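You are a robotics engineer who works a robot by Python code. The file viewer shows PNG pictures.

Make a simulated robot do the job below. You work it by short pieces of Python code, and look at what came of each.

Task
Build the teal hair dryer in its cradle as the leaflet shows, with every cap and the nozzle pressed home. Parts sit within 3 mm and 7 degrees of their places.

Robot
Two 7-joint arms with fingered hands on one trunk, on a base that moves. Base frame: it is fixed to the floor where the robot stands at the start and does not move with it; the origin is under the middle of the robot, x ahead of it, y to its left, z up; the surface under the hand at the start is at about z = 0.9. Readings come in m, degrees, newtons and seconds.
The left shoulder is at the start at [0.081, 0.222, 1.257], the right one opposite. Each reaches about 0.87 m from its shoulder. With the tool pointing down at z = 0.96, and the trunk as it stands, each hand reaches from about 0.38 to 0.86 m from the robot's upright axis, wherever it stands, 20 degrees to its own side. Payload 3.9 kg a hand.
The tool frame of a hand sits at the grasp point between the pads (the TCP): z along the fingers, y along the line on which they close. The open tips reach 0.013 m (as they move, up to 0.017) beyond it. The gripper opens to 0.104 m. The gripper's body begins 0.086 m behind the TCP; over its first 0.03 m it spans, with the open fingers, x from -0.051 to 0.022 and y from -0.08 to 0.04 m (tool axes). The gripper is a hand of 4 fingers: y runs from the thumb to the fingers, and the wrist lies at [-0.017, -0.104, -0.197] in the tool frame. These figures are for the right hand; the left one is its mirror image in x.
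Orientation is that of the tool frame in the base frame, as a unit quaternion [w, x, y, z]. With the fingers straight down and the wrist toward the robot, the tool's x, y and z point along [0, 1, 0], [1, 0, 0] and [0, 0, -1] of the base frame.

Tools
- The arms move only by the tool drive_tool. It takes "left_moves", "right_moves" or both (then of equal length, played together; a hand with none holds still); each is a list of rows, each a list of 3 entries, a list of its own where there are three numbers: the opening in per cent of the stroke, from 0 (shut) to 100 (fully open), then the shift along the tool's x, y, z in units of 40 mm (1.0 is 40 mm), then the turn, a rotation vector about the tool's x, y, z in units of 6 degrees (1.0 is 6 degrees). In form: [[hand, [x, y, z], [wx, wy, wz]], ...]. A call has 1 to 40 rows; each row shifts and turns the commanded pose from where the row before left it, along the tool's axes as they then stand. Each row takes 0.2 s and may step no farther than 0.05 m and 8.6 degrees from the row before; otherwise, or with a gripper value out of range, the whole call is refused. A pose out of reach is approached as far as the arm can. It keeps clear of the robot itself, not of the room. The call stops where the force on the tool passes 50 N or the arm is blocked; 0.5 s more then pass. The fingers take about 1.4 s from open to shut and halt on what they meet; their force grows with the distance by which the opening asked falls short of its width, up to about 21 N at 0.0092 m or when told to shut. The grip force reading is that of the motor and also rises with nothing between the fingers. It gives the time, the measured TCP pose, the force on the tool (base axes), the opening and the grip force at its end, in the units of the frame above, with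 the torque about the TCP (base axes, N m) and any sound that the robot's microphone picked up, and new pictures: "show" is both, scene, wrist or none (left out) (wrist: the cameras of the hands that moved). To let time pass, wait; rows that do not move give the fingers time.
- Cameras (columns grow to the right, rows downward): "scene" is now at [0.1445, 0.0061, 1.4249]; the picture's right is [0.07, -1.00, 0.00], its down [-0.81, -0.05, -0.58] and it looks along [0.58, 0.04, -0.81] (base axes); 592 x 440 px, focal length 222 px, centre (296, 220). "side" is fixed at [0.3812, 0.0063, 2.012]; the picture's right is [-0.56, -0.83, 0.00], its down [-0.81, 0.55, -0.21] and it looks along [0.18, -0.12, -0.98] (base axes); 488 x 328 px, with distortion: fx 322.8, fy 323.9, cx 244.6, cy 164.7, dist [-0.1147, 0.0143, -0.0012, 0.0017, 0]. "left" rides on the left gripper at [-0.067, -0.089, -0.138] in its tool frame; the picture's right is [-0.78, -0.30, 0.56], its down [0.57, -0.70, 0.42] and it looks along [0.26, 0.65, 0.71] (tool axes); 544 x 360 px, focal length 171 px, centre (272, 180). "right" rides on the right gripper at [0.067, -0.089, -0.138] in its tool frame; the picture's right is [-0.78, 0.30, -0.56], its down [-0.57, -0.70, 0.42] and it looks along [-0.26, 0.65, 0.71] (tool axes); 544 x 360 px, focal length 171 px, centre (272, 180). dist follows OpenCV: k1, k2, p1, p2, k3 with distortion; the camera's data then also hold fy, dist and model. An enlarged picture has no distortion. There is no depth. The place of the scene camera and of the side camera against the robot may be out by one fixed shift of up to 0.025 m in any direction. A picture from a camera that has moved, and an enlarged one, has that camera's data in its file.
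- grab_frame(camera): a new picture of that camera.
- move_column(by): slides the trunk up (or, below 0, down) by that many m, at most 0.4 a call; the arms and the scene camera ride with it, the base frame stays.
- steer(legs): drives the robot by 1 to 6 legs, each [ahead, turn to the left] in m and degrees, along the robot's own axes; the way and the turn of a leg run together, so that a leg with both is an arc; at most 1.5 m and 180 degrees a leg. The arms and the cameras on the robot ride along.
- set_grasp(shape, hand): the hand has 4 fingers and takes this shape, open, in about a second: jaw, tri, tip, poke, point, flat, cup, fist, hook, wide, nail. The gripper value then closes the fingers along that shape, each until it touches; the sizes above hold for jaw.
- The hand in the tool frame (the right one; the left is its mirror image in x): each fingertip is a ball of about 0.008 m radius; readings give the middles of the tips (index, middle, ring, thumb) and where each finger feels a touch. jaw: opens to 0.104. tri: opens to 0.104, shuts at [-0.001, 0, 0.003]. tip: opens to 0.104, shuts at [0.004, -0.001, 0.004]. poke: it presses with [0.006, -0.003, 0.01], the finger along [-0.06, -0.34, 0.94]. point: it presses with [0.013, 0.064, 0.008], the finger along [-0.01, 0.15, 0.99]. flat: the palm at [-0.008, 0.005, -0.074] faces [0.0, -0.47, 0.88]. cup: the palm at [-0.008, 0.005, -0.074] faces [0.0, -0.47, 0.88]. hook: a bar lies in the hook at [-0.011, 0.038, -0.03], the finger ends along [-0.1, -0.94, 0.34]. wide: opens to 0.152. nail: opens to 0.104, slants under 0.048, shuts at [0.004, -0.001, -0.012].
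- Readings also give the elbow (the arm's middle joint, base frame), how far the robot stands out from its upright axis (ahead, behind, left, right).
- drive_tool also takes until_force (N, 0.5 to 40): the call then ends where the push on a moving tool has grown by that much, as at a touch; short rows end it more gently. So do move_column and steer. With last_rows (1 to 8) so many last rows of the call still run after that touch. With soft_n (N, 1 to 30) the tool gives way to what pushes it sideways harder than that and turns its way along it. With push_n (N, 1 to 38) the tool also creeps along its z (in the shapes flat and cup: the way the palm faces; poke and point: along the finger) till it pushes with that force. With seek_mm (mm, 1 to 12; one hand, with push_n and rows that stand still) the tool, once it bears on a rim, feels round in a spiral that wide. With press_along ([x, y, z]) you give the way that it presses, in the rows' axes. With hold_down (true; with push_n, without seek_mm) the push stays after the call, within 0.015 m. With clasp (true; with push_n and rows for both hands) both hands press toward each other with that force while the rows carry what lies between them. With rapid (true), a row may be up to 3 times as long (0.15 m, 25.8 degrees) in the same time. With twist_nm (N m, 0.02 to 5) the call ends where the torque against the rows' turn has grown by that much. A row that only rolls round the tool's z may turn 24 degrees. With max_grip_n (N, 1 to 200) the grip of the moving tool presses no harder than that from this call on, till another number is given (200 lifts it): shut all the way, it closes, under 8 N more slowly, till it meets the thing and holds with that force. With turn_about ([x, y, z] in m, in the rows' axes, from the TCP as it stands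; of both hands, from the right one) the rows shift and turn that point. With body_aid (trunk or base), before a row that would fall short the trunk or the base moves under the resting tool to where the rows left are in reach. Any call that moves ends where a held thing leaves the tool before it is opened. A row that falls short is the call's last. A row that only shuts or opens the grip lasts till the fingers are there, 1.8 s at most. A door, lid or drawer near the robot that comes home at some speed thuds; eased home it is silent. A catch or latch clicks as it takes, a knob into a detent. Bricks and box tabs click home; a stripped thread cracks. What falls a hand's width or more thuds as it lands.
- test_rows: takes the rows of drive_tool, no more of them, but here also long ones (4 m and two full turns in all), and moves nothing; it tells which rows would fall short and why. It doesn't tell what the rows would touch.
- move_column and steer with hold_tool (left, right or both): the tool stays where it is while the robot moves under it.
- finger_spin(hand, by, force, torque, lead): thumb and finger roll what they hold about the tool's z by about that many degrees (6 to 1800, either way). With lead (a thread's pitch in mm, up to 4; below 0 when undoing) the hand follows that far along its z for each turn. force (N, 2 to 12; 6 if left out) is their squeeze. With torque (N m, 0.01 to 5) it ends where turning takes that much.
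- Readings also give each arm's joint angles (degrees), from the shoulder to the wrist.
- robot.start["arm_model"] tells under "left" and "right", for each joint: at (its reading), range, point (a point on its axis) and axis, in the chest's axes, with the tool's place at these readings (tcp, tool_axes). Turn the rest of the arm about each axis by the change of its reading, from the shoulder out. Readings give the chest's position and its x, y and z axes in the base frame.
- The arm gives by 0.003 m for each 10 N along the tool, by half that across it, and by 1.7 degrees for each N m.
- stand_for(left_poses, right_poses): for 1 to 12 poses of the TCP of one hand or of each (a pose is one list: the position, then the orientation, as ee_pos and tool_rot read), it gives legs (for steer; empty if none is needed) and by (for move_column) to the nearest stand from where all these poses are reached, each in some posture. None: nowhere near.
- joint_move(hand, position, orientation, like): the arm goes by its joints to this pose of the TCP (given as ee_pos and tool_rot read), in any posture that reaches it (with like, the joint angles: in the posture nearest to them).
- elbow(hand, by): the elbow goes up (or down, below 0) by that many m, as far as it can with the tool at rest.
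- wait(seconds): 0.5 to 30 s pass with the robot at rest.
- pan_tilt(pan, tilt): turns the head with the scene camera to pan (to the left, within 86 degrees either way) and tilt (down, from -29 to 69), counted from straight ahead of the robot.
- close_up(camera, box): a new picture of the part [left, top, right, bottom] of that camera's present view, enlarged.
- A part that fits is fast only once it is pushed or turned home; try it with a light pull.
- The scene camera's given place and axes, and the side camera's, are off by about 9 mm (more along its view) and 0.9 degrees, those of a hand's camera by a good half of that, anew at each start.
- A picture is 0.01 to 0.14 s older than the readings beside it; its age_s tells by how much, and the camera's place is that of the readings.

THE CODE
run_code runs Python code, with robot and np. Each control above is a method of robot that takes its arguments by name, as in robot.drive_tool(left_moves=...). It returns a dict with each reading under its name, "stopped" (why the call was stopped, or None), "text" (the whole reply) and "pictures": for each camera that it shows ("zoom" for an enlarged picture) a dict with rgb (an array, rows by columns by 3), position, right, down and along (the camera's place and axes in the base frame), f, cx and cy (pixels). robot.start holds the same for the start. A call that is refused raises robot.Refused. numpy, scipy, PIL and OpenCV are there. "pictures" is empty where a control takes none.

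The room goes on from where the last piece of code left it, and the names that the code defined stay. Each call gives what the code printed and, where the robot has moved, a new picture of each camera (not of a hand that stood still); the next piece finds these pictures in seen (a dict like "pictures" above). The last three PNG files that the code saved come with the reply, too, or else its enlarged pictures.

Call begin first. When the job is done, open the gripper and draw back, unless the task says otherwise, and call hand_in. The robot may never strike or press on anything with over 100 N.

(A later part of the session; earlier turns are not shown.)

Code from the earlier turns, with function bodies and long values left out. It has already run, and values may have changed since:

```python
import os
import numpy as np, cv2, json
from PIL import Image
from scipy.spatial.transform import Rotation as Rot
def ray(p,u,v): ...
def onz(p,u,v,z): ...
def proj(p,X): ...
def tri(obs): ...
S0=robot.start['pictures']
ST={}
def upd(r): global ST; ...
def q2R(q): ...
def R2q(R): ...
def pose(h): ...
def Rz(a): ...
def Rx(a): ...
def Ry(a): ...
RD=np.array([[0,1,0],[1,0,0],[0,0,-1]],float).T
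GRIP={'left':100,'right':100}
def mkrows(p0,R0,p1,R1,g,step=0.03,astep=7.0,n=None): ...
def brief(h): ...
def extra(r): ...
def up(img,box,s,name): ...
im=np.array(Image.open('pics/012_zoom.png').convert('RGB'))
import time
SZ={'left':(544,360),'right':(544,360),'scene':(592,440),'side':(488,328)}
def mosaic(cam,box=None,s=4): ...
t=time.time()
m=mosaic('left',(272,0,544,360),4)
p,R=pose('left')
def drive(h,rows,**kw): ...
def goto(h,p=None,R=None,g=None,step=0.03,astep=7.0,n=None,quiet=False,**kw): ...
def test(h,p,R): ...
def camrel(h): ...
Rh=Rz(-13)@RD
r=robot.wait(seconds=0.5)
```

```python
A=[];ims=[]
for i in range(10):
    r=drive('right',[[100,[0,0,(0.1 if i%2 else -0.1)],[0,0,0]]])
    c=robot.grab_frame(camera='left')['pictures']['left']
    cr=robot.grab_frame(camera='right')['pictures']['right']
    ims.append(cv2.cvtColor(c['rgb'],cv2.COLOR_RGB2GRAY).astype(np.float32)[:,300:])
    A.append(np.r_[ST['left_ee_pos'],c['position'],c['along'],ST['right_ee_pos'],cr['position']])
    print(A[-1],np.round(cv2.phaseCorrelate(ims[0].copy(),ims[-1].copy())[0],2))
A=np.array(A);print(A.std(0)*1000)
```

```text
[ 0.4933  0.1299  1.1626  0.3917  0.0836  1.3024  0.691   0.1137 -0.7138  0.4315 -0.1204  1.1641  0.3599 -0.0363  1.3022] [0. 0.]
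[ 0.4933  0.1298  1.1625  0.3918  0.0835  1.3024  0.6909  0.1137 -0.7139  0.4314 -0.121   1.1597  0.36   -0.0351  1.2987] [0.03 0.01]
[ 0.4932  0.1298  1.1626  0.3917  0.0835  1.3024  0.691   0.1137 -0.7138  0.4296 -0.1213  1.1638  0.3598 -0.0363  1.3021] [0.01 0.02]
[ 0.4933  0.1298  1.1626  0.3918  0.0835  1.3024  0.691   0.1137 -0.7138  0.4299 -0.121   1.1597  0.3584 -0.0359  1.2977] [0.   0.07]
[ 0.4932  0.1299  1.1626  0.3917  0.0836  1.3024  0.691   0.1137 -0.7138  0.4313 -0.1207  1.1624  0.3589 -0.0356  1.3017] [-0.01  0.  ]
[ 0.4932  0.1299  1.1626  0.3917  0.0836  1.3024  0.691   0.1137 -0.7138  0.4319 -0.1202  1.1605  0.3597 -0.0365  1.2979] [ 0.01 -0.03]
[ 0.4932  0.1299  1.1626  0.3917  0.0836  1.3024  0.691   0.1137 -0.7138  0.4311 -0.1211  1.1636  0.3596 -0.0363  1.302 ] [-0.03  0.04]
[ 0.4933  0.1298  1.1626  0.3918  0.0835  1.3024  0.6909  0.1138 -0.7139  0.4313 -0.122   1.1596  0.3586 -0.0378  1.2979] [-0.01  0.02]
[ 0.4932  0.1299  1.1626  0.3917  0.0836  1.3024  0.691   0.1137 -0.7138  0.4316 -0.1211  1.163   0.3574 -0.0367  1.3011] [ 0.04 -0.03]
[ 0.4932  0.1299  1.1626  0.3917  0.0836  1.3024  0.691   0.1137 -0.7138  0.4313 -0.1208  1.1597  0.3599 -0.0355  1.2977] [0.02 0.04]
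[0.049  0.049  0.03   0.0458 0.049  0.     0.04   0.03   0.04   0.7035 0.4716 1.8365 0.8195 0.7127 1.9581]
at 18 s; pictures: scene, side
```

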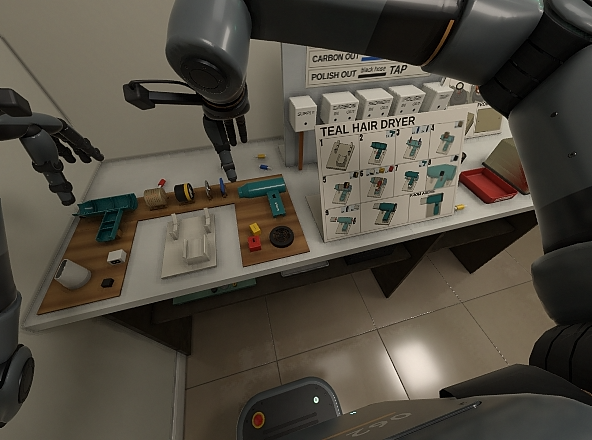

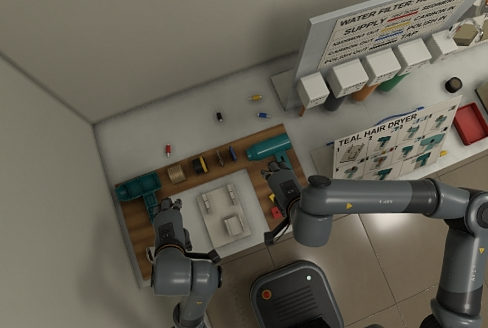

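```python
EST={}
def reset_est(h):
    p,R=pose(h); EST[h]=dict(p=p,R=R,v=0.7**2,vr=0.1**2)
def fuse(h):
    p,R=pose(h);e=EST[h]
    d=(p-e['p'])*1000
    if np.abs(d).max()>3.5: e['v']=max(e['v'],4.0)
    k=e['v']/(e['v']+0.7**2); e['p']=e['p']+k*(p-e['p']); e['v']*=1-k
    rv=Rot.from_matrix(R@e['R'].T).as_rotvec()
    if np.degrees(np.abs(rv).max())>0.6: e['vr']=max(e['vr'],0.3)
    k=e['vr']/(e['vr']+0.1**2); e['R']=Rot.from_rotvec(k*rv).as_matrix()@e['R']; e['vr']*=1-k
    e['innov']=d
def predict(h,rows,stopped):
    e=EST[h];p=e['p'].copy();R=e['R'].copy();L=0;A=0
    for g,d,w in rows:
        d=np.array(d)*0.04; w=np.radians(np.array(w,float)*6)
        p=p+R@d; R=R@Rot.from_rotvec(w).as_matrix(); L+=np.linalg.norm(d);A+=np.linalg.norm(w)
    e['p']=p;e['R']=R;e['v']+=0.1**2+(L*3)**2+(A*0.5)**2;e['vr']+=0.02**2+(L*0.2)**2+(A*0.1)**2
    if stopped: e['v']=1e4;e['vr']=100
def drive(h,rows,**kw):
    kw.setdefault('show','none')
    r=robot.drive_tool(**{h+'_moves':rows},**kw); upd(r); GRIP[h]=rows[-1][0]
    odd=r['stopped'] or any(k in kw for k in('push_n','soft_n','seek_mm','turn_about'))
    predict(h,rows,odd); fuse(h)
    return r
def est(h): return EST[h]['p'].copy(),EST[h]['R'].copy()
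def goto(h,p=None,R=None,g=None,step=0.03,astep=7.0,n=None,quiet=False,**kw):
    p0,R0=est(h)
    p=p0 if p is None else np.array(p,float); R=R0 if R is None else R
    g=GRIP[h] if g is None else g
    rows=mkrows(p0,R0,p,R,g,step,astep,n)
    for i in range(0,len(rows),40):
        r=drive(h,rows[i:i+40],**kw)
        if r['stopped']: break
    p1,R1=pose(h)
    if not quiet:
        print(f"{h} at {est(h)[0]} err mm {((p1-p)*1000).round(1)} deg {np.degrees(Rot.from_matrix(R1@R.T).as_rotvec()).round(1)} F {ST[h+'_contact_force']} w {ST[h+'_width']} gf {ST[h+'_finger_force']} stop {r['stopped']}")
        extra(r)
    return r
reset_est('left');reset_est('right')
VIEWS=[]
def view(h,box=None,s=3):
    m=mosaic(h,box,s)
    if h in EST: m['est']=est(h)
    m['id']=len(VIEWS);VIEWS.append(m); return m
view('left');view('right')
for p,R in [([0.44,-0.10,1.10],Rz(20)@RD),([0.50,-0.07,1.10],Rz(50)@RD),([0.46,-0.10,1.10],Rz(15)@Ry(25)@RD)]:
    test('right',p,R)
    goto('right',p,R); print(ST['right_joint angles'],ST['right_elbow'],ST['chest position']); view('right')
def sheet(ms,name,w=816,cols=2):
    ims=[cv2.resize(m['rgb'] if isinstance(m,dict) else m,(w,int(w*360/544)),interpolation=cv2.INTER_AREA) for m in ms]
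    while len(ims)%cols: ims.append(ims[0]*0)
    Image.fromarray(np.vstack([np.hstack(ims[i:i+cols]) for i in range(0,len(ims),cols)])).save(name)
sheet(VIEWS[1:],'a.png')
```

```text
every row is in reach
right fingertips at the last pose, as now bent (base frame): [[0.491, -0.068, 1.097], [0.5, -0.09, 1.096], [0.508, -0.112, 1.1], [0.383, -0.121, 1.099]]
right at [ 0.4402 -0.1007  1.1002] err mm [ 0.3 -1.2  0.4] deg [0.1 0.2 0.2] F [-1.0, 0.2, 0.5] w 0.1037 gf 0.1 stop None
[84.5, 53.8, -69.8, 99.1, -103.5, 60.6, -145.3] [0.1509, -0.4337, 1.3] [-0.0993, -0.0014, 1.2524]
right hand would fall short: row 3, 4 (row 3: joint 7 at its end (1 is at the shoulder); short by 0.014 m and 6.0 degrees; another posture of the arm reaches the last pose; with body_aid the robot looks for a place from which the rows are in reach)
right fingertips at the last pose, as now bent (base frame): [[0.528, -0.016, 1.096], [0.546, -0.03, 1.095], [0.565, -0.046, 1.099], [0.46, -0.115, 1.098]]
right at [ 0.475  -0.0817  1.0993] err mm [-28.1 -13.1  -0.8] deg [  0.3   0.4 -13.9] F [0.7, 1.0, -0.4] w 0.1037 gf 0.1 stop None
[81.8, 47.3, -67.8, 86.4, -92.7, 56.8, -172.3] [0.1692, -0.4116, 1.2773] [-0.0996, -0.0012, 1.2523]
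every row is in reach
right fingertips at the last pose, as now bent (base frame): [[0.507, -0.076, 1.073], [0.514, -0.098, 1.072], [0.521, -0.12, 1.076], [0.407, -0.115, 1.125]]
right at [ 0.4567 -0.1021  1.099 ] err mm [-3.7 -2.4 -1.1] deg [-0.2 -0.1 -0.5] F [-0.3, 1.1, 0.2] w 0.1037 gf 0.0 stop None
[91.7, 37.0, -74.2, 69.5, -88.4, 81.7, -156.1] [0.2024, -0.3566, 1.3069] [-0.0995, -0.0009, 1.2523]
at 22 s; pictures: scene, right, side, a.png
```

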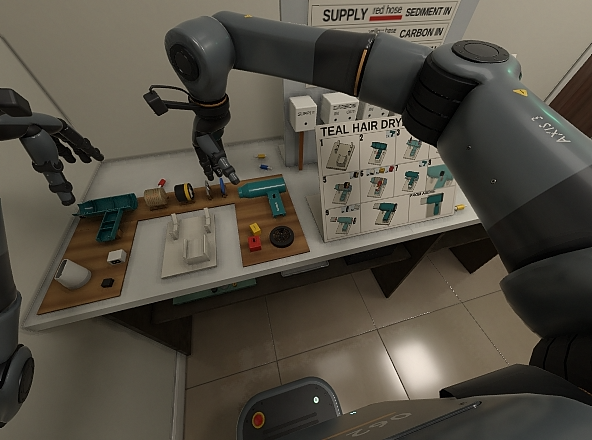

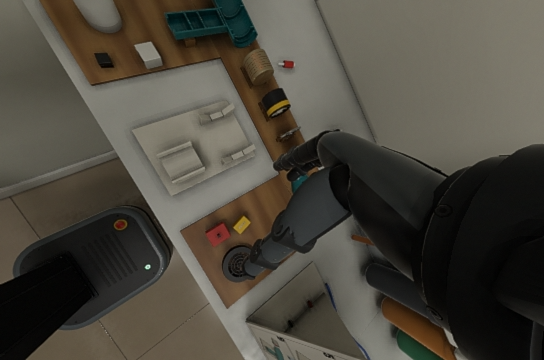

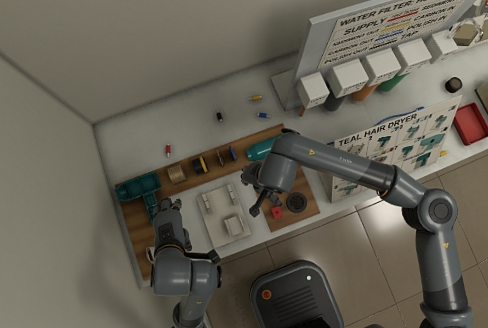

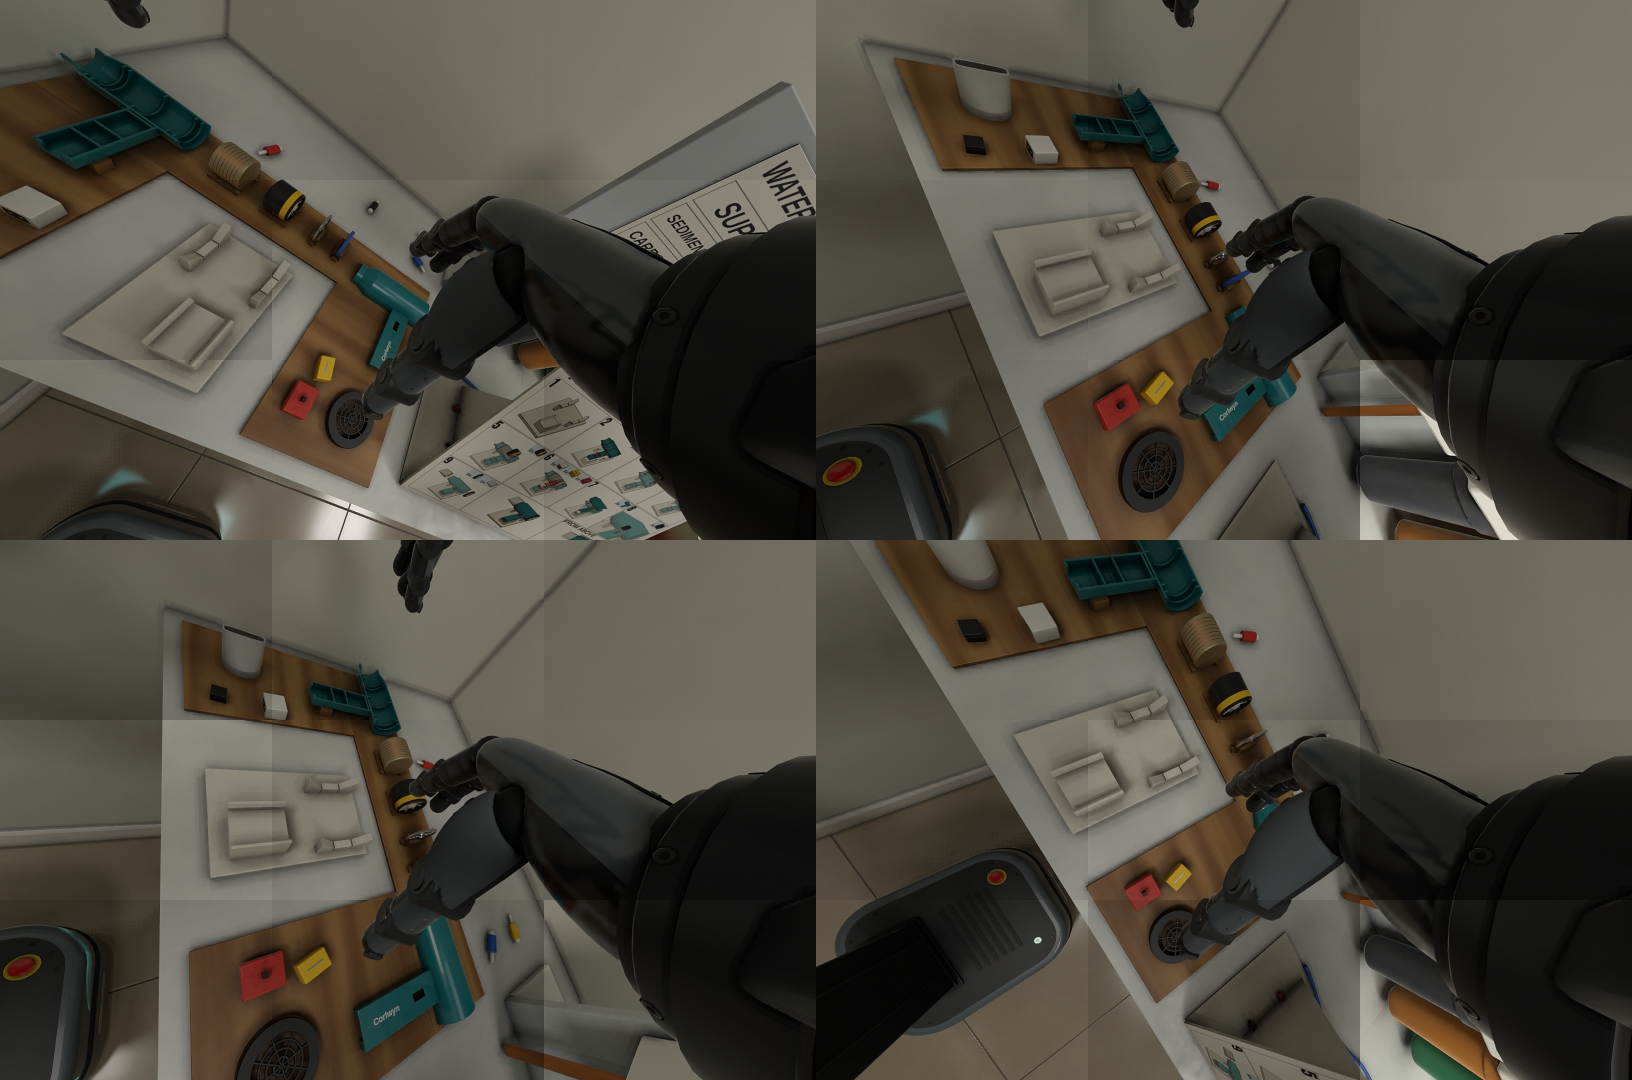

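```python
def fuse(h):
    p,R=pose(h);e=EST[h]
    d=(p-e['p'])*1000
    if np.abs(d).max()>3.0: e['v']=max(e['v'],(np.abs(d).max()-2.5)**2)
    k=e['v']/(e['v']+0.7**2); e['p']=e['p']+k*(p-e['p']); e['v']*=1-k
    rv=Rot.from_matrix(R@e['R'].T).as_rotvec();a=np.degrees(np.abs(rv).max())
    if a>0.45: e['vr']=max(e['vr'],(a-0.35)**2)
    k=e['vr']/(e['vr']+0.12**2); e['R']=Rot.from_rotvec(k*rv).as_matrix()@e['R']; e['vr']*=1-k
    e['innov']=d
AM=robot.start['arm_model']
def fk(h,q,chest=None,full=False):
    m=AM[h];R=np.eye(3);t=np.zeros(3);pts=[]
    for i in range(7):
        a=np.array(m['axis'][i]);c=np.array(m['point'][i]);a=a/np.linalg.norm(a)
        pts.append(R@c+t)
        Ri=Rot.from_rotvec(a*np.radians(q[i]-m['at'][i])).as_matrix()
        t=t+R@(c-Ri@c);R=R@Ri
    p=R@np.array(m['tcp'])+t;Rt=R@np.array(m['tool_axes']).T
    if chest is None: chest=(np.array(ST['chest position']),np.array(ST['chest axes']).T)
    cp,cR=chest
    if full: return cR@p+cp,cR@Rt,np.array(pts)@cR.T+cp
    return cR@p+cp,cR@Rt
from scipy.optimize import least_squares
def ik(h,p,R,q0,chest=None,w=2e-4):
    lo,hi=np.array(AM[h]['range']).T
    q0=np.clip(q0,lo+.1,hi-.1)
    def f(q):
        pp,RR=fk(h,q,chest)
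        return np.r_[pp-p,0.3*Rot.from_matrix(RR@R.T).as_rotvec(),w*np.radians(q-q0)*10]
    s=least_squares(f,q0,bounds=(lo,hi));
    return s.x,np.linalg.norm(s.fun[:6])
for h in('left','right'):
    p,R,pts=fk(h,ST[h+'_joint angles'],full=True);print(h,p,pose(h)[0],np.degrees(Rot.from_matrix(R@pose(h)[1].T).as_rotvec()),pts[3],ST[h+'_elbow'])
sc=S0['scene']
for uv in[(158,235),(247,117),(437,148),(592,367)]: print(onz(sc,*uv,0.925))
print(tri([(VIEWS[2],(862-816)*2,40*2),(VIEWS[3],165*2,(606-540)*2),(sc,158,235)]))
print(tri([(VIEWS[2],(1219-816)*2,112*2),(VIEWS[3],451*2,(700-540)*2),(sc,247,117),(VIEWS[1],227*2,37*2)]))
```

```text
left [0.493  0.1282 1.1631] [0.4934 0.1301 1.1625] [ 0.0638 -0.0296  0.0834] [0.2357 0.2833 1.0698] [0.2364, 0.2842, 1.0696]
right [ 0.4559 -0.1037  1.1005] [ 0.4563 -0.1024  1.0989] [-0.1377 -0.0945 -0.0523] [ 0.1999 -0.3569  1.3094] [0.2024, -0.3566, 1.3069]
[0.4267 0.3904 0.925 ]
[1.0083 0.2669 0.925 ]
[ 0.8511 -0.4562  0.925 ]
[ 0.1978 -0.5485  0.925 ]
(array([0.4353, 0.4044, 0.9023]), [0.0018461353622012903, 0.002754435456117207, 0.004098531567775256])
(array([1.0525, 0.2778, 0.8939]), [0.0013931777982707282, 0.004612089741599521, 0.005632504886102418, 0.008813366989225644])
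at 22 s; pictures: none, as the robot has not moved
```

```python
reset_est('right')
goto('right',[0.42,-0.16,1.28],Rh)
q=np.array(ST['right_joint angles']);print(q,ST['right_elbow'])
q2=q.copy();q2[4]+=180;q2[5]*=-1;q2[6]+=180
p,R=est('right')
q2,e=ik('right',p,R,q2);print(q2,e)
for t in np.linspace(0,1,9):
    pp,RR,pts=fk('right',q+(q2-q)*t,full=True);print(pp,pts[3])
```

```text
right at [ 0.4194 -0.1606  1.2818] err mm [-0.9 -0.9  2.8] deg [-0.1 -0.1  0.1] F [-0.5, 0.4, 0.3] w 0.1037 gf 0.2 stop None
[ 106.7   60.5  -68.1   94.9  -95.9   87.6 -121.6] [0.1173, -0.4226, 1.4015]
[104.5812  62.0036 -68.4879 116.7373  82.1103 -88.4955  78.4429] 1.3306193278005494e-05
[ 0.4181 -0.1602  1.2827] [ 0.1162 -0.4229  1.4021]
[ 0.3849 -0.0263  1.3265] [ 0.1158 -0.424   1.4011]
[0.3546 0.0528 1.4273] [ 0.1154 -0.425   1.4001]
[0.3646 0.0595 1.5339] [ 0.115  -0.426   1.3991]
[0.4164 0.0139 1.589 ] [ 0.1146 -0.427   1.3981]
[ 0.4775 -0.0478  1.5667] [ 0.1141 -0.428   1.3971]
[ 0.5085 -0.0992  1.4825] [ 0.1137 -0.429   1.3961]
[ 0.4883 -0.1341  1.3749] [ 0.1132 -0.43    1.3951]
[ 0.4194 -0.1606  1.2818] [ 0.1127 -0.431   1.3941]
at 23 s; pictures: scene, right, side
```

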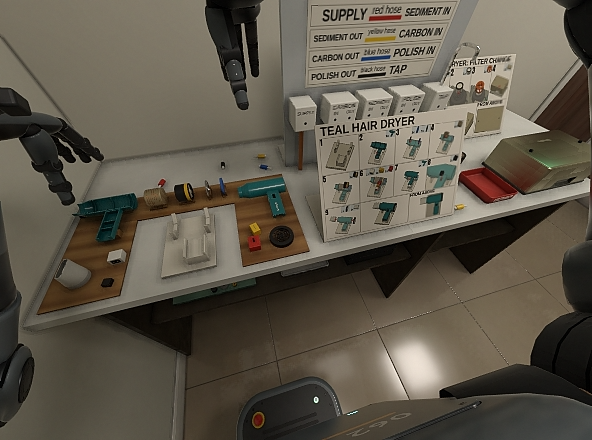

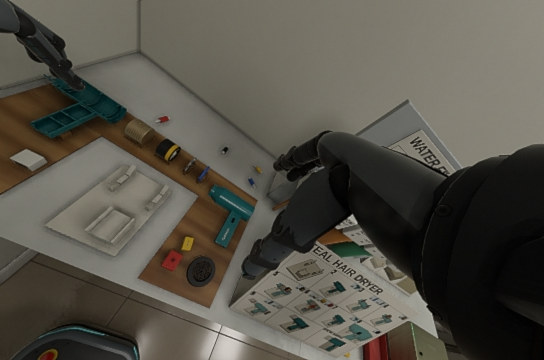

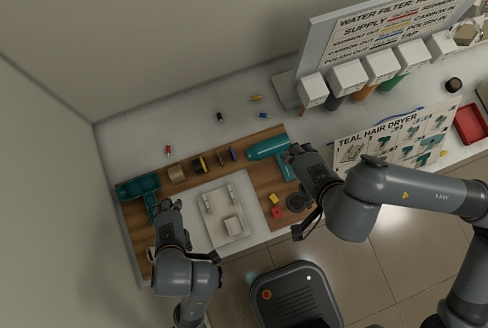

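```python
view('right')
try:
    r=robot.joint_move(hand='right',position=p.tolist(),orientation=R2q(R),like=q2.tolist());upd(r);reset_est('right');brief('right');extra(r);print(ST['right_joint angles'],ST['right_elbow'])
except robot.Refused as e: print('refused',e)
```

```text
right p [ 0.4194 -0.1615  1.2819] y [ 0.973 -0.229  0.006] z [ 0.006 -0.001 -1.   ] F [-0.4, 0.4, 0.5] M [0.0, 0.04, -0.04] w 0.1038 gf 0.1 stop: None
[102.9, 61.7, -66.8, 117.2, 81.0, -89.6, 78.8] [0.1172, -0.4318, 1.3895]
at 28 s; pictures: scene, side, 135_zoom.png, 136_zoom.png, 137_zoom.png
```

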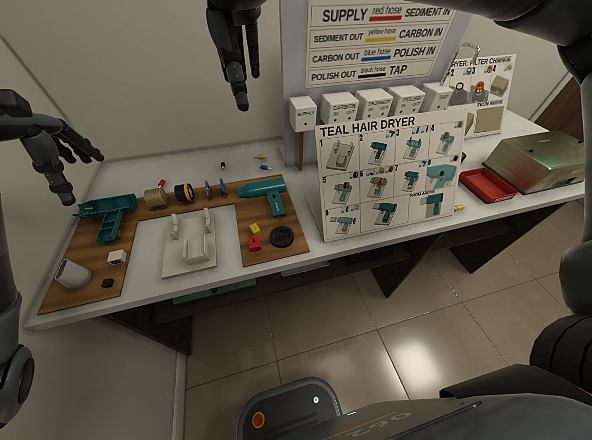

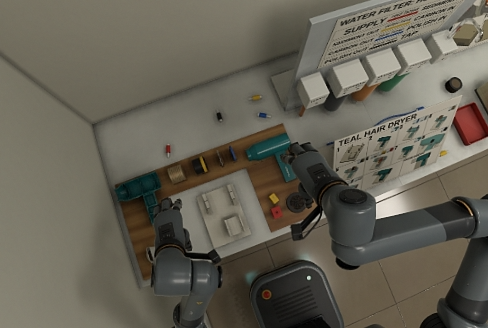

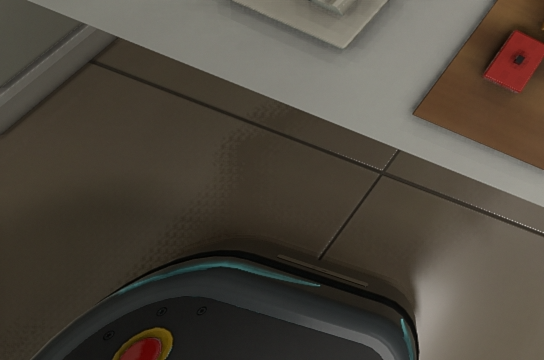

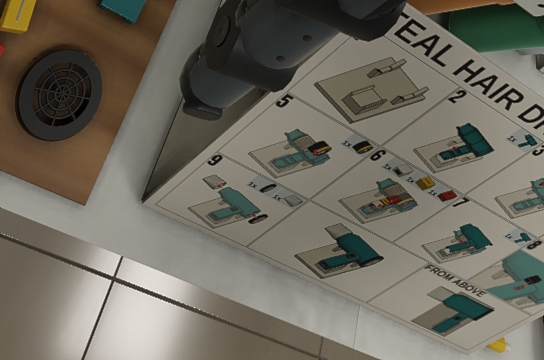

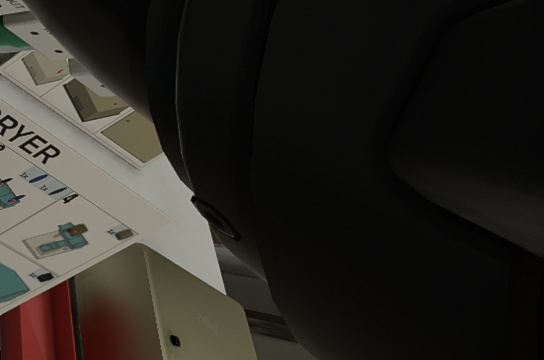

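```python
def reach(h,p,R):
    p0,R0=est(h)
    rows=mkrows(p0,R0,np.array(p,float),R,GRIP[h],0.045,8)
    t=robot.test_rows(**{h+'_moves':rows})['text']
    if 'every row is in reach' in t: return True
    print('NOT REACHED',t.split('\n')[0]); return False
def go(h,p=None,R=None,**kw):
    p0,R0=est(h)
    if not reach(h,p0 if p is None else p,R0 if R is None else R): raise RuntimeError('out of reach')
    r=goto(h,p,R,**kw)
    if not kw.get('quiet'): print('   q',ST[h+'_joint angles'],'elbow',ST[h+'_elbow'],'chest z',ST['chest position'][2])
    return r
n0=len(VIEWS)
for p,R in [([0.45,-0.08,1.15],Rz(30)@RD),([0.50,-0.04,1.08],Rz(78)@RD),([0.56,-0.04,1.12],Rz(110)@RD),([0.50,-0.04,1.10],Rz(78)@Ry(25)@RD)]:
    go('right',p,R); view('right')
sheet(VIEWS[n0:],'a.png')
```

```text
right at [ 0.4492 -0.0796  1.1492] err mm [-1.2  0.6 -1.2] deg [-0.   0.4  0.4] F [-0.4, 0.1, 0.6] w 0.1038 gf 0.0 stop None
   q [87.1, 52.7, -70.0, 114.1, 75.2, -62.0, 42.1] elbow [0.156, -0.4217, 1.3114] chest z 1.2522
right at [ 0.499  -0.0401  1.0808] err mm [-1.8 -0.2  1.4] deg [ 0.1 -0.   0.2] F [-0.2, 0.6, 0.7] w 0.1038 gf 0.0 stop None
   q [82.0, 31.9, -63.6, 79.4, 104.3, -64.7, -31.8] elbow [0.2078, -0.351, 1.2569] chest z 1.2513
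NOT REACHED right hand would fall short: row 3, 4 (row 3: the arm is stretched; short by 0.004 m and 2.0 degrees; no clear posture reaches the last pose from here; it does with the base 0.1 m ahead and 0.0 to the left; it does with the tool turned by [10.0, -28.0, 0.0] degrees about the base axes; with body_aid the robot looks for a place from which the rows are in reach)
Traceback (most recent call last):
  File "code17", line 16, in <module>
    go('right',p,R); view('right')
    ~~^^^^^^^^^^^^^
  File "code17", line 10, in go
    if not reach(h,p0 if p is None else p,R0 if R is None else R): raise RuntimeError('out of reach')
                                                                   ^^^^^^^^^^^^^^^^^^^^^^^^^^^^^^^^^^
RuntimeError: out of reach
at 32 s; pictures: scene, right, side, 159_zoom.png, 160_zoom.png, 161_zoom.png
```

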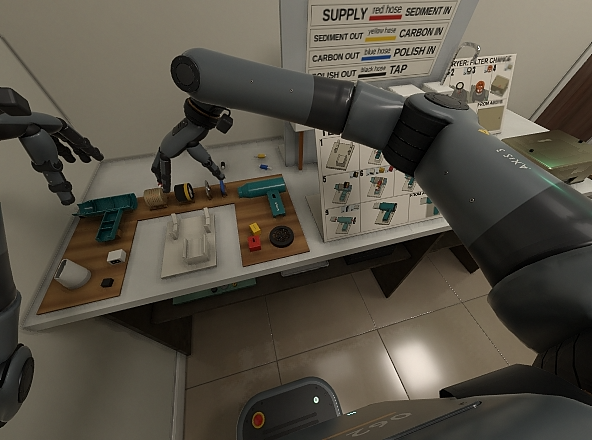

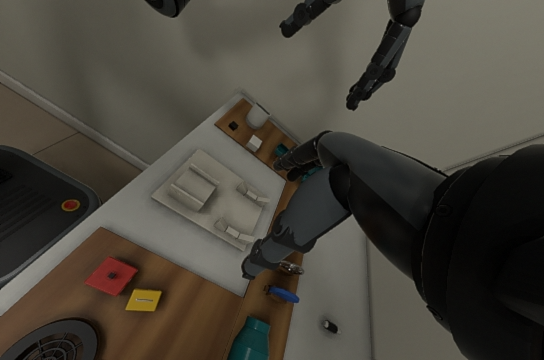

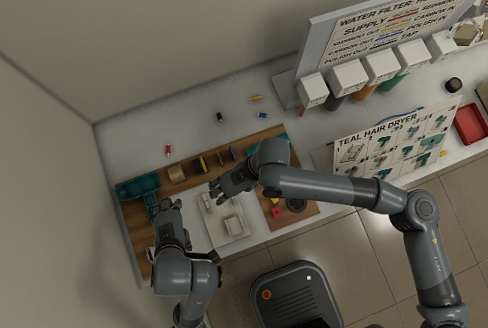

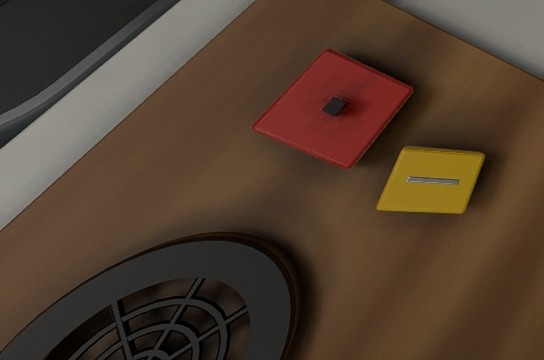

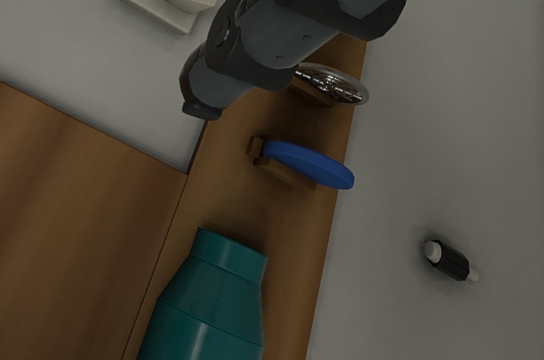

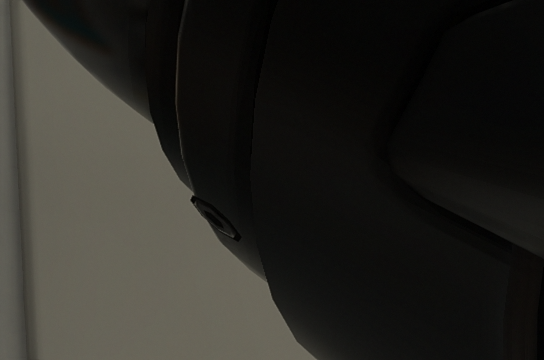

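```python
for p,R in [([0.44,-0.03,1.10],Rz(78)@Ry(25)@RD),([0.47,-0.06,1.10],Rz(10)@Ry(-20)@RD)]:
    try: go('right',p,R); view('right')
    except RuntimeError: pass
go('right',[0.36,-0.20,1.27],Rz(10)@RD)
sheet(VIEWS[n0:],'a.png')
```

```text
right at [ 0.4405 -0.0298  1.0995] err mm [ 1.2  0.5 -1.1] deg [-0.4  0.1 -0.1] F [0.5, 0.2, 0.1] w 0.1038 gf 0.0 stop None
   q [94.4, 26.8, -72.8, 83.7, 99.9, -80.4, -15.1] elbow [0.2185, -0.3094, 1.3124] chest z 1.2553
right at [ 0.4695 -0.0603  1.1004] err mm [-0.8 -0.5  0.6] deg [ 0.5  0.  -0. ] F [-0.2, 0.2, -0.3] w 0.1038 gf 0.1 stop None
   q [74.4, 47.4, -77.4, 120.3, 24.7, -65.1, 81.9] elbow [0.1574, -0.4232, 1.2416] chest z 1.2534
right at [ 0.3617 -0.1996  1.2692] err mm [ 2.6  0.6 -1.3] deg [0.  0.  0.2] F [0.3, -0.2, 0.6] w 0.1038 gf 0.1 stop None
   q [89.4, 79.0, -53.0, 130.4, 90.4, -77.9, 53.6] elbow [0.0453, -0.4897, 1.3592] chest z 1.2519
at 39 s; pictures: scene, right, side, a.png
```

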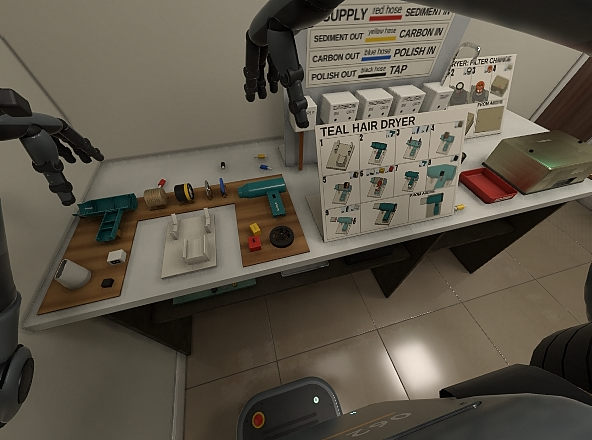

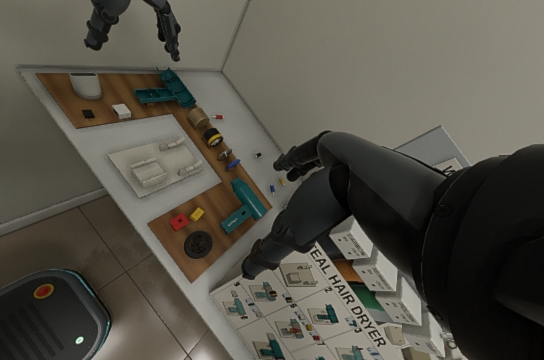

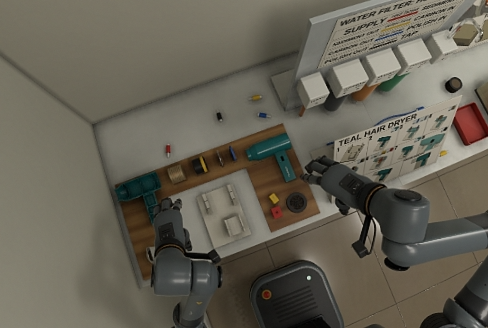

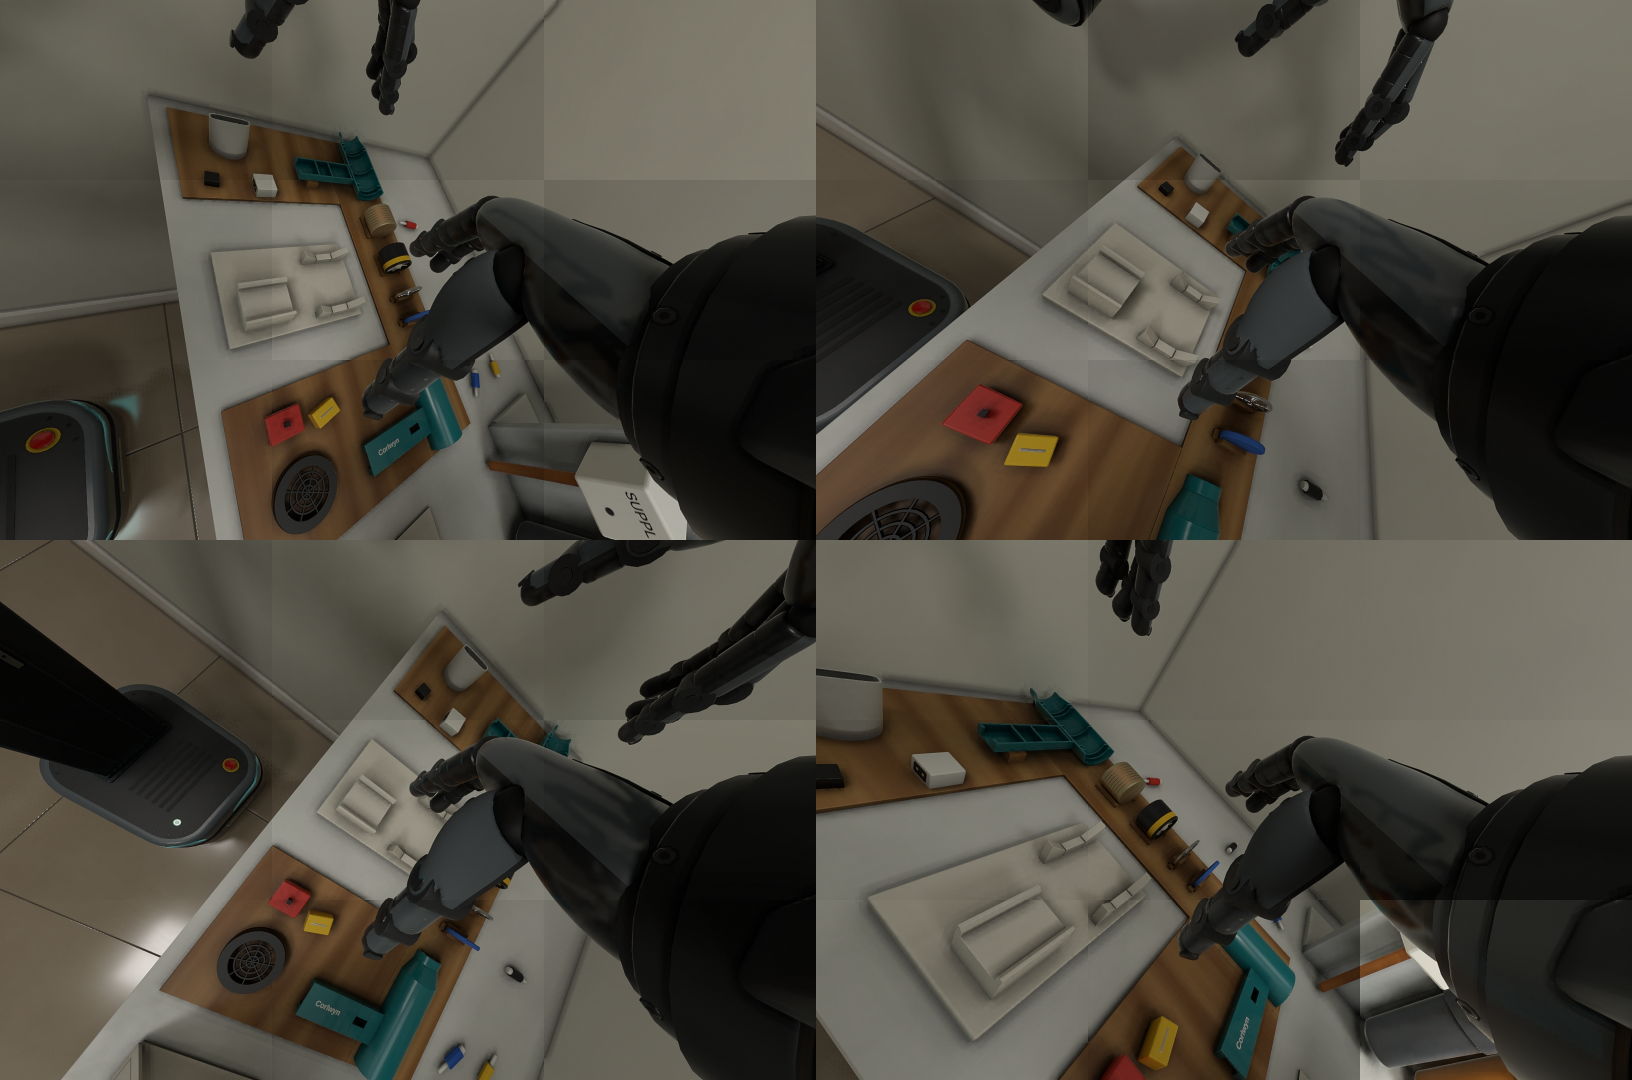

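```python
WP=np.array([0.435,0.404]);WN=np.array([np.sin(np.radians(11.6)),np.cos(np.radians(11.6))])
def walld(x): return -(np.array(x)[...,:2]-WP)@WN
def ik_elb(h,p,R,q0,ez,chest=None):
    lo,hi=np.array(AM[h]['range']).T
    q0=np.clip(q0,lo+.1,hi-.1)
    def f(q):
        pp,RR,pts=fk(h,q,chest,True)
        return np.r_[pp-p,0.3*Rot.from_matrix(RR@R.T).as_rotvec(),0.05*(pts[3][2]-ez)]
    s=least_squares(f,q0,bounds=(lo,hi));
    return s.x,np.linalg.norm(s.fun[:6]),fk(h,s.x,chest,True)[2]
p,R=est('left')
for ez in(1.07,1.12,1.17,1.22,1.3,1.38):
    q,e,pts=ik_elb('left',p,R,np.array(ST['left_joint angles']),ez);print(ez,q.round(0),round(e,4),pts[3],walld(pts[3]).round(3))
for y in(0.20,0.27):
  for ez in(1.02,1.07,1.12,1.17,1.22,1.3):
    q,e,pts=ik_elb('left',np.array([0.6,y,0.94]),R,np.array(ST['left_joint angles']),ez);print(y,ez,q.round(0),round(e,4),pts[3],walld(pts[3]).round(3))
```

```text
1.07 [  34.   32.   -1.  124.   32. -115.   28.] 0.0 [0.2359 0.2882 1.0704] 0.153
1.12 [  32.   51.   -7.  126.   48. -104.   40.] 0.0 [0.2265 0.3645 1.12  ] 0.081
1.17 [ 33.  64. -11. 127.  57. -95.  47.] 0.0 [0.2149 0.4057 1.17  ] 0.043
1.22 [ 35.  76. -17. 128.  64. -86.  51.] 0.0 [0.2023 0.4298 1.22  ] 0.022
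1.3 [ 50.  92. -37. 130.  72. -72.  57.] 0.0 [0.1809 0.4435 1.3   ] 0.012
1.38 [ 112.   99. -106.  132.   75.  -57.   61.] 0.0 [0.16   0.4319 1.38  ] 0.028
0.2 1.02 [ 32.  -4.  29.  91.  -4. -82. -20.] 0.0 [0.1908 0.1391 1.02  ] 0.309
0.2 1.07 [ 49. -16.  54.  88. -20. -79. -36.] 0.0 [0.2119 0.0641 1.07  ] 0.378
0.2 1.12 [ 64. -20.  74.  87. -31. -74. -47.] 0.0 [0.2293 0.0295 1.12  ] 0.408
0.2 1.17 [ 78. -20.  94.  85. -40. -68. -56.] 0.0 [0.2453 0.0131 1.17  ] 0.421
0.2 1.22 [ 90. -16. 111.  84. -48. -62. -63.] 0.0 [0.2603 0.0104 1.22  ] 0.421
0.2 1.3 [105.  -4. 136.  81. -63. -50. -74.] 0.0 [0.2818 0.0342 1.3   ] 0.393
0.27 1.02 [ 19.  26.  10.  92.  26. -78.  -3.] 0.0 [0.1725 0.2932 1.02  ] 0.161
0.27 1.07 [ 15.  47.  -6.  95.  41. -67.  13.] 0.0 [0.1641 0.3782 1.07  ] 0.08
0.27 1.12 [ 17.  61. -18.  96.  50. -58.  22.] 0.0 [0.1672 0.416  1.12  ] 0.042
0.27 1.17 [ 22.  72. -31.  97.  56. -49.  30.] 0.0 [0.1749 0.4353 1.17  ] 0.022
0.27 1.22 [ 33.  81. -50.  98.  60. -40.  37.] 0.0 [0.186  0.4409 1.22  ] 0.014
0.27 1.3 [  72.   87. -101.   99.   61.  -24.   51.] 0.0 [0.2114 0.4234 1.3   ] 0.026
at 39 s; pictures: none, as the robot has not moved
```

```python
sc=S0['scene']
for uv in[(238,302),(205,368)]: x=onz(sc,*uv,0.0);print(x,walld(x))
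scn=robot.grab_frame(camera='scene')['pictures']['scene']
LTL=tri([(sc,511,165),(scn,315,126),(S0['side'],334,144)]);print(LTL)
LBL=onz(scn,324,242,0.9);LBR=onz(scn,452,215,0.9);print(LBL,LBR)
def watch(h,p=None,R=None,chunk=0.06,achunk=20,wall=0.115,**kw):
    p0,R0=est(h);p=p0 if p is None else np.array(p,float);R=R0 if R is None else R
    if not reach(h,p,R): raise RuntimeError('out of reach')
    rv=Rot.from_matrix(R0.T@R).as_rotvec()
    n=max(1,int(np.ceil(np.linalg.norm(p-p0)/chunk)),int(np.ceil(np.degrees(np.linalg.norm(rv))/achunk)))
    w0=walld(ST['left_elbow'])
    for i in range(1,n+1):
        r=goto(h,p0+(p-p0)*i/n,R0@Rot.from_rotvec(rv*i/n).as_matrix(),quiet=(i<n),**kw)
        w=walld(ST['left_elbow'])
        if r['stopped']: brief(h);extra(r);raise RuntimeError('stopped')
        if w<wall and w<w0-0.004: print(ST['left_elbow'],w,ST['left_joint angles']);raise RuntimeError('elbow near wall')
        w0=min(w0,w) if w<wall else w
    print('   q',ST[h+'_joint angles'],'elbow',ST[h+'_elbow'],'wall',round(float(w),3),'chest z',ST['chest position'][2])
    return r
n0=len(VIEWS)
reset_est('left')
watch('left',[0.54,0.14,1.08],Rh);view('left')
watch('left',[0.56,0.20,1.07],Rh);view('left')
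sheet(VIEWS[n0:],'a.png')
```

```text
[0.5048 0.3933 0.    ] -0.0035922888090577226
[0.1541 0.4948 0.    ] -0.0324628897690457
(array([ 0.4438, -0.3218,  1.1867]), [0.0023069402506117973, 9.348419809934197e-05, 0.0022466117493082647])
[ 0.322  -0.3008  0.9   ] [ 0.2181 -0.7179  0.9   ]
left at [0.5394 0.1408 1.0794] err mm [-1.6  2.1 -1.7] deg [-0.1  0.1 -0.1] F [-0.5, 0.9, -0.6] w 0.1033 gf 0.0 stop None
   q [25.5, 37.2, -6.2, 116.3, 31.6, -96.6, 26.7] elbow [0.2061, 0.3224, 1.0595] wall 0.126 chest z 1.2534
left at [0.56   0.1999 1.07  ] err mm [ 0.  -0.6  0.1] deg [-0.2  0.  -0.1] F [0.7, -0.1, -0.4] w 0.1033 gf 0.1 stop None
[0.1935, 0.3404, 1.0625] 0.1108613038312688 [22.8, 40.1, 0.2, 111.5, 35.8, -92.5, 19.5]
Traceback (most recent call last):
  File "code20", line 24, in <module>
    watch('left',[0.56,0.20,1.07],Rh);view('left')
    ~~~~~^^^^^^^^^^^^^^^^^^^^^^^^^^^^
  File "code20", line 17, in watch
    if w<wall and w<w0-0.004: print(ST['left_elbow'],w,ST['left_joint angles']);raise RuntimeError('elbow near wall')
                                                                                ^^^^^^^^^^^^^^^^^^^^^^^^^^^^^^^^^^^^^
RuntimeError: elbow near wall
at 43 s; pictures: scene, left, side, 199_zoom.png, 200_zoom.png, 201_zoom.png
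```

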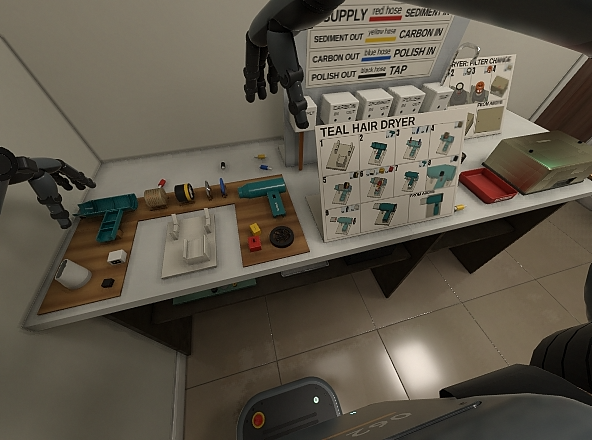

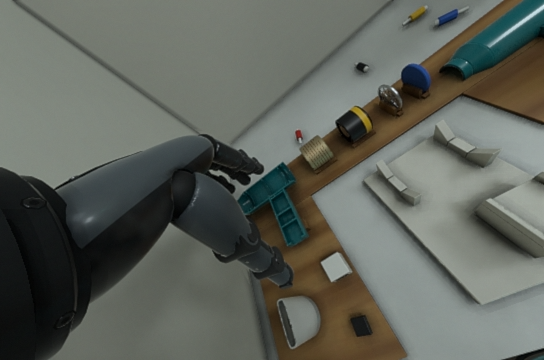

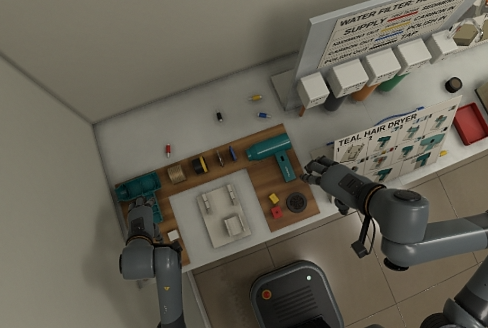

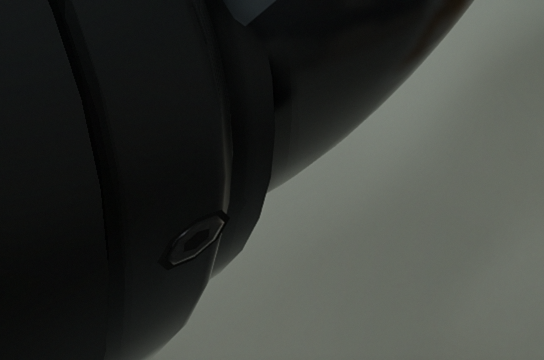

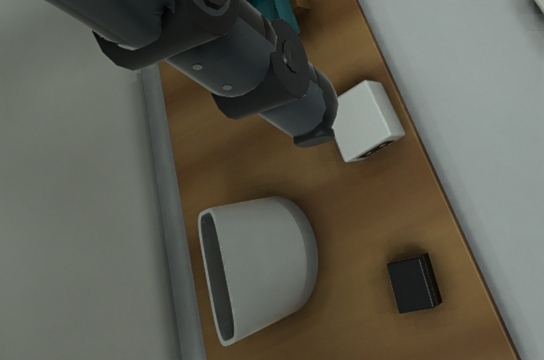

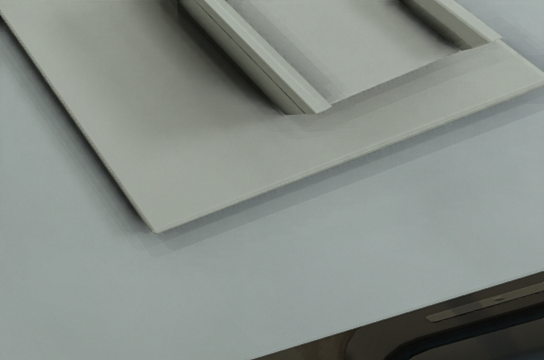

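```python
print(ST['stands out'],ST['robot x, y, heading'],walld(ST['chest position']))
view('left')
r=robot.elbow(hand='left',by=-0.03);upd(r);print(ST['left_elbow'],walld(ST['left_elbow']),ST['left_joint angles'],ST['stands out']);fuse('left')
for p,R in [([0.56,0.20,1.08],Rz(25)@RD),([0.53,0.10,1.09],Rz(-13)@Ry(20)@RD),([0.55,0.08,1.10],Rz(-60)@RD)]:
    watch('left',p,R,wall=0.1);view('left');print(ST['stands out'])
sheet(VIEWS[n0:],'a.png')
```

```text
[0.675, 0.241, 0.476, 0.509] [-0.096, -0.0008, -13.3] 0.5023805661146299
[0.197, 0.2904, 1.0376] 0.1591362935872251 [25.4, 28.4, 6.0, 110.0, 26.2, -98.1, 10.8] [0.675, 0.241, 0.419, 0.509]
left at [0.56   0.2003 1.08  ] err mm [ 0.   1.4 -0.1] deg [ 0.1 -0.1  0.1] F [0.1, 0.0, -0.2] w 0.1033 gf 0.1 stop None
   q [30.1, 24.1, -2.2, 106.8, 0.1, -108.3, 42.8] elbow [0.2182, 0.2604, 1.0428] wall 0.184 chest z 1.2518
[0.663, 0.241, 0.422, 0.509]
left at [0.5298 0.1002 1.0903] err mm [-0.9  0.7  1.2] deg [0.3 0.  0.2] F [0.1, -0.6, 0.7] w 0.1033 gf 0.1 stop None
   q [42.5, 33.0, -12.0, 100.9, 39.7, -115.3, 30.3] elbow [0.2635, 0.2692, 1.0992] wall 0.167 chest z 1.2518
[0.677, 0.241, 0.422, 0.509]
left at [0.5504 0.0798 1.1003] err mm [ 1.7 -0.9  1.1] deg [-0.1 -0.1 -0.1] F [-0.6, 0.6, 0.0] w 0.1033 gf 0.1 stop None
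   q [37.9, 43.1, -8.9, 103.0, 66.7, -90.5, -11.7] elbow [0.2499, 0.3236, 1.1138] wall 0.116 chest z 1.2535
[0.696, 0.241, 0.473, 0.509]
at 52 s; pictures: scene, left, side, a.png
```

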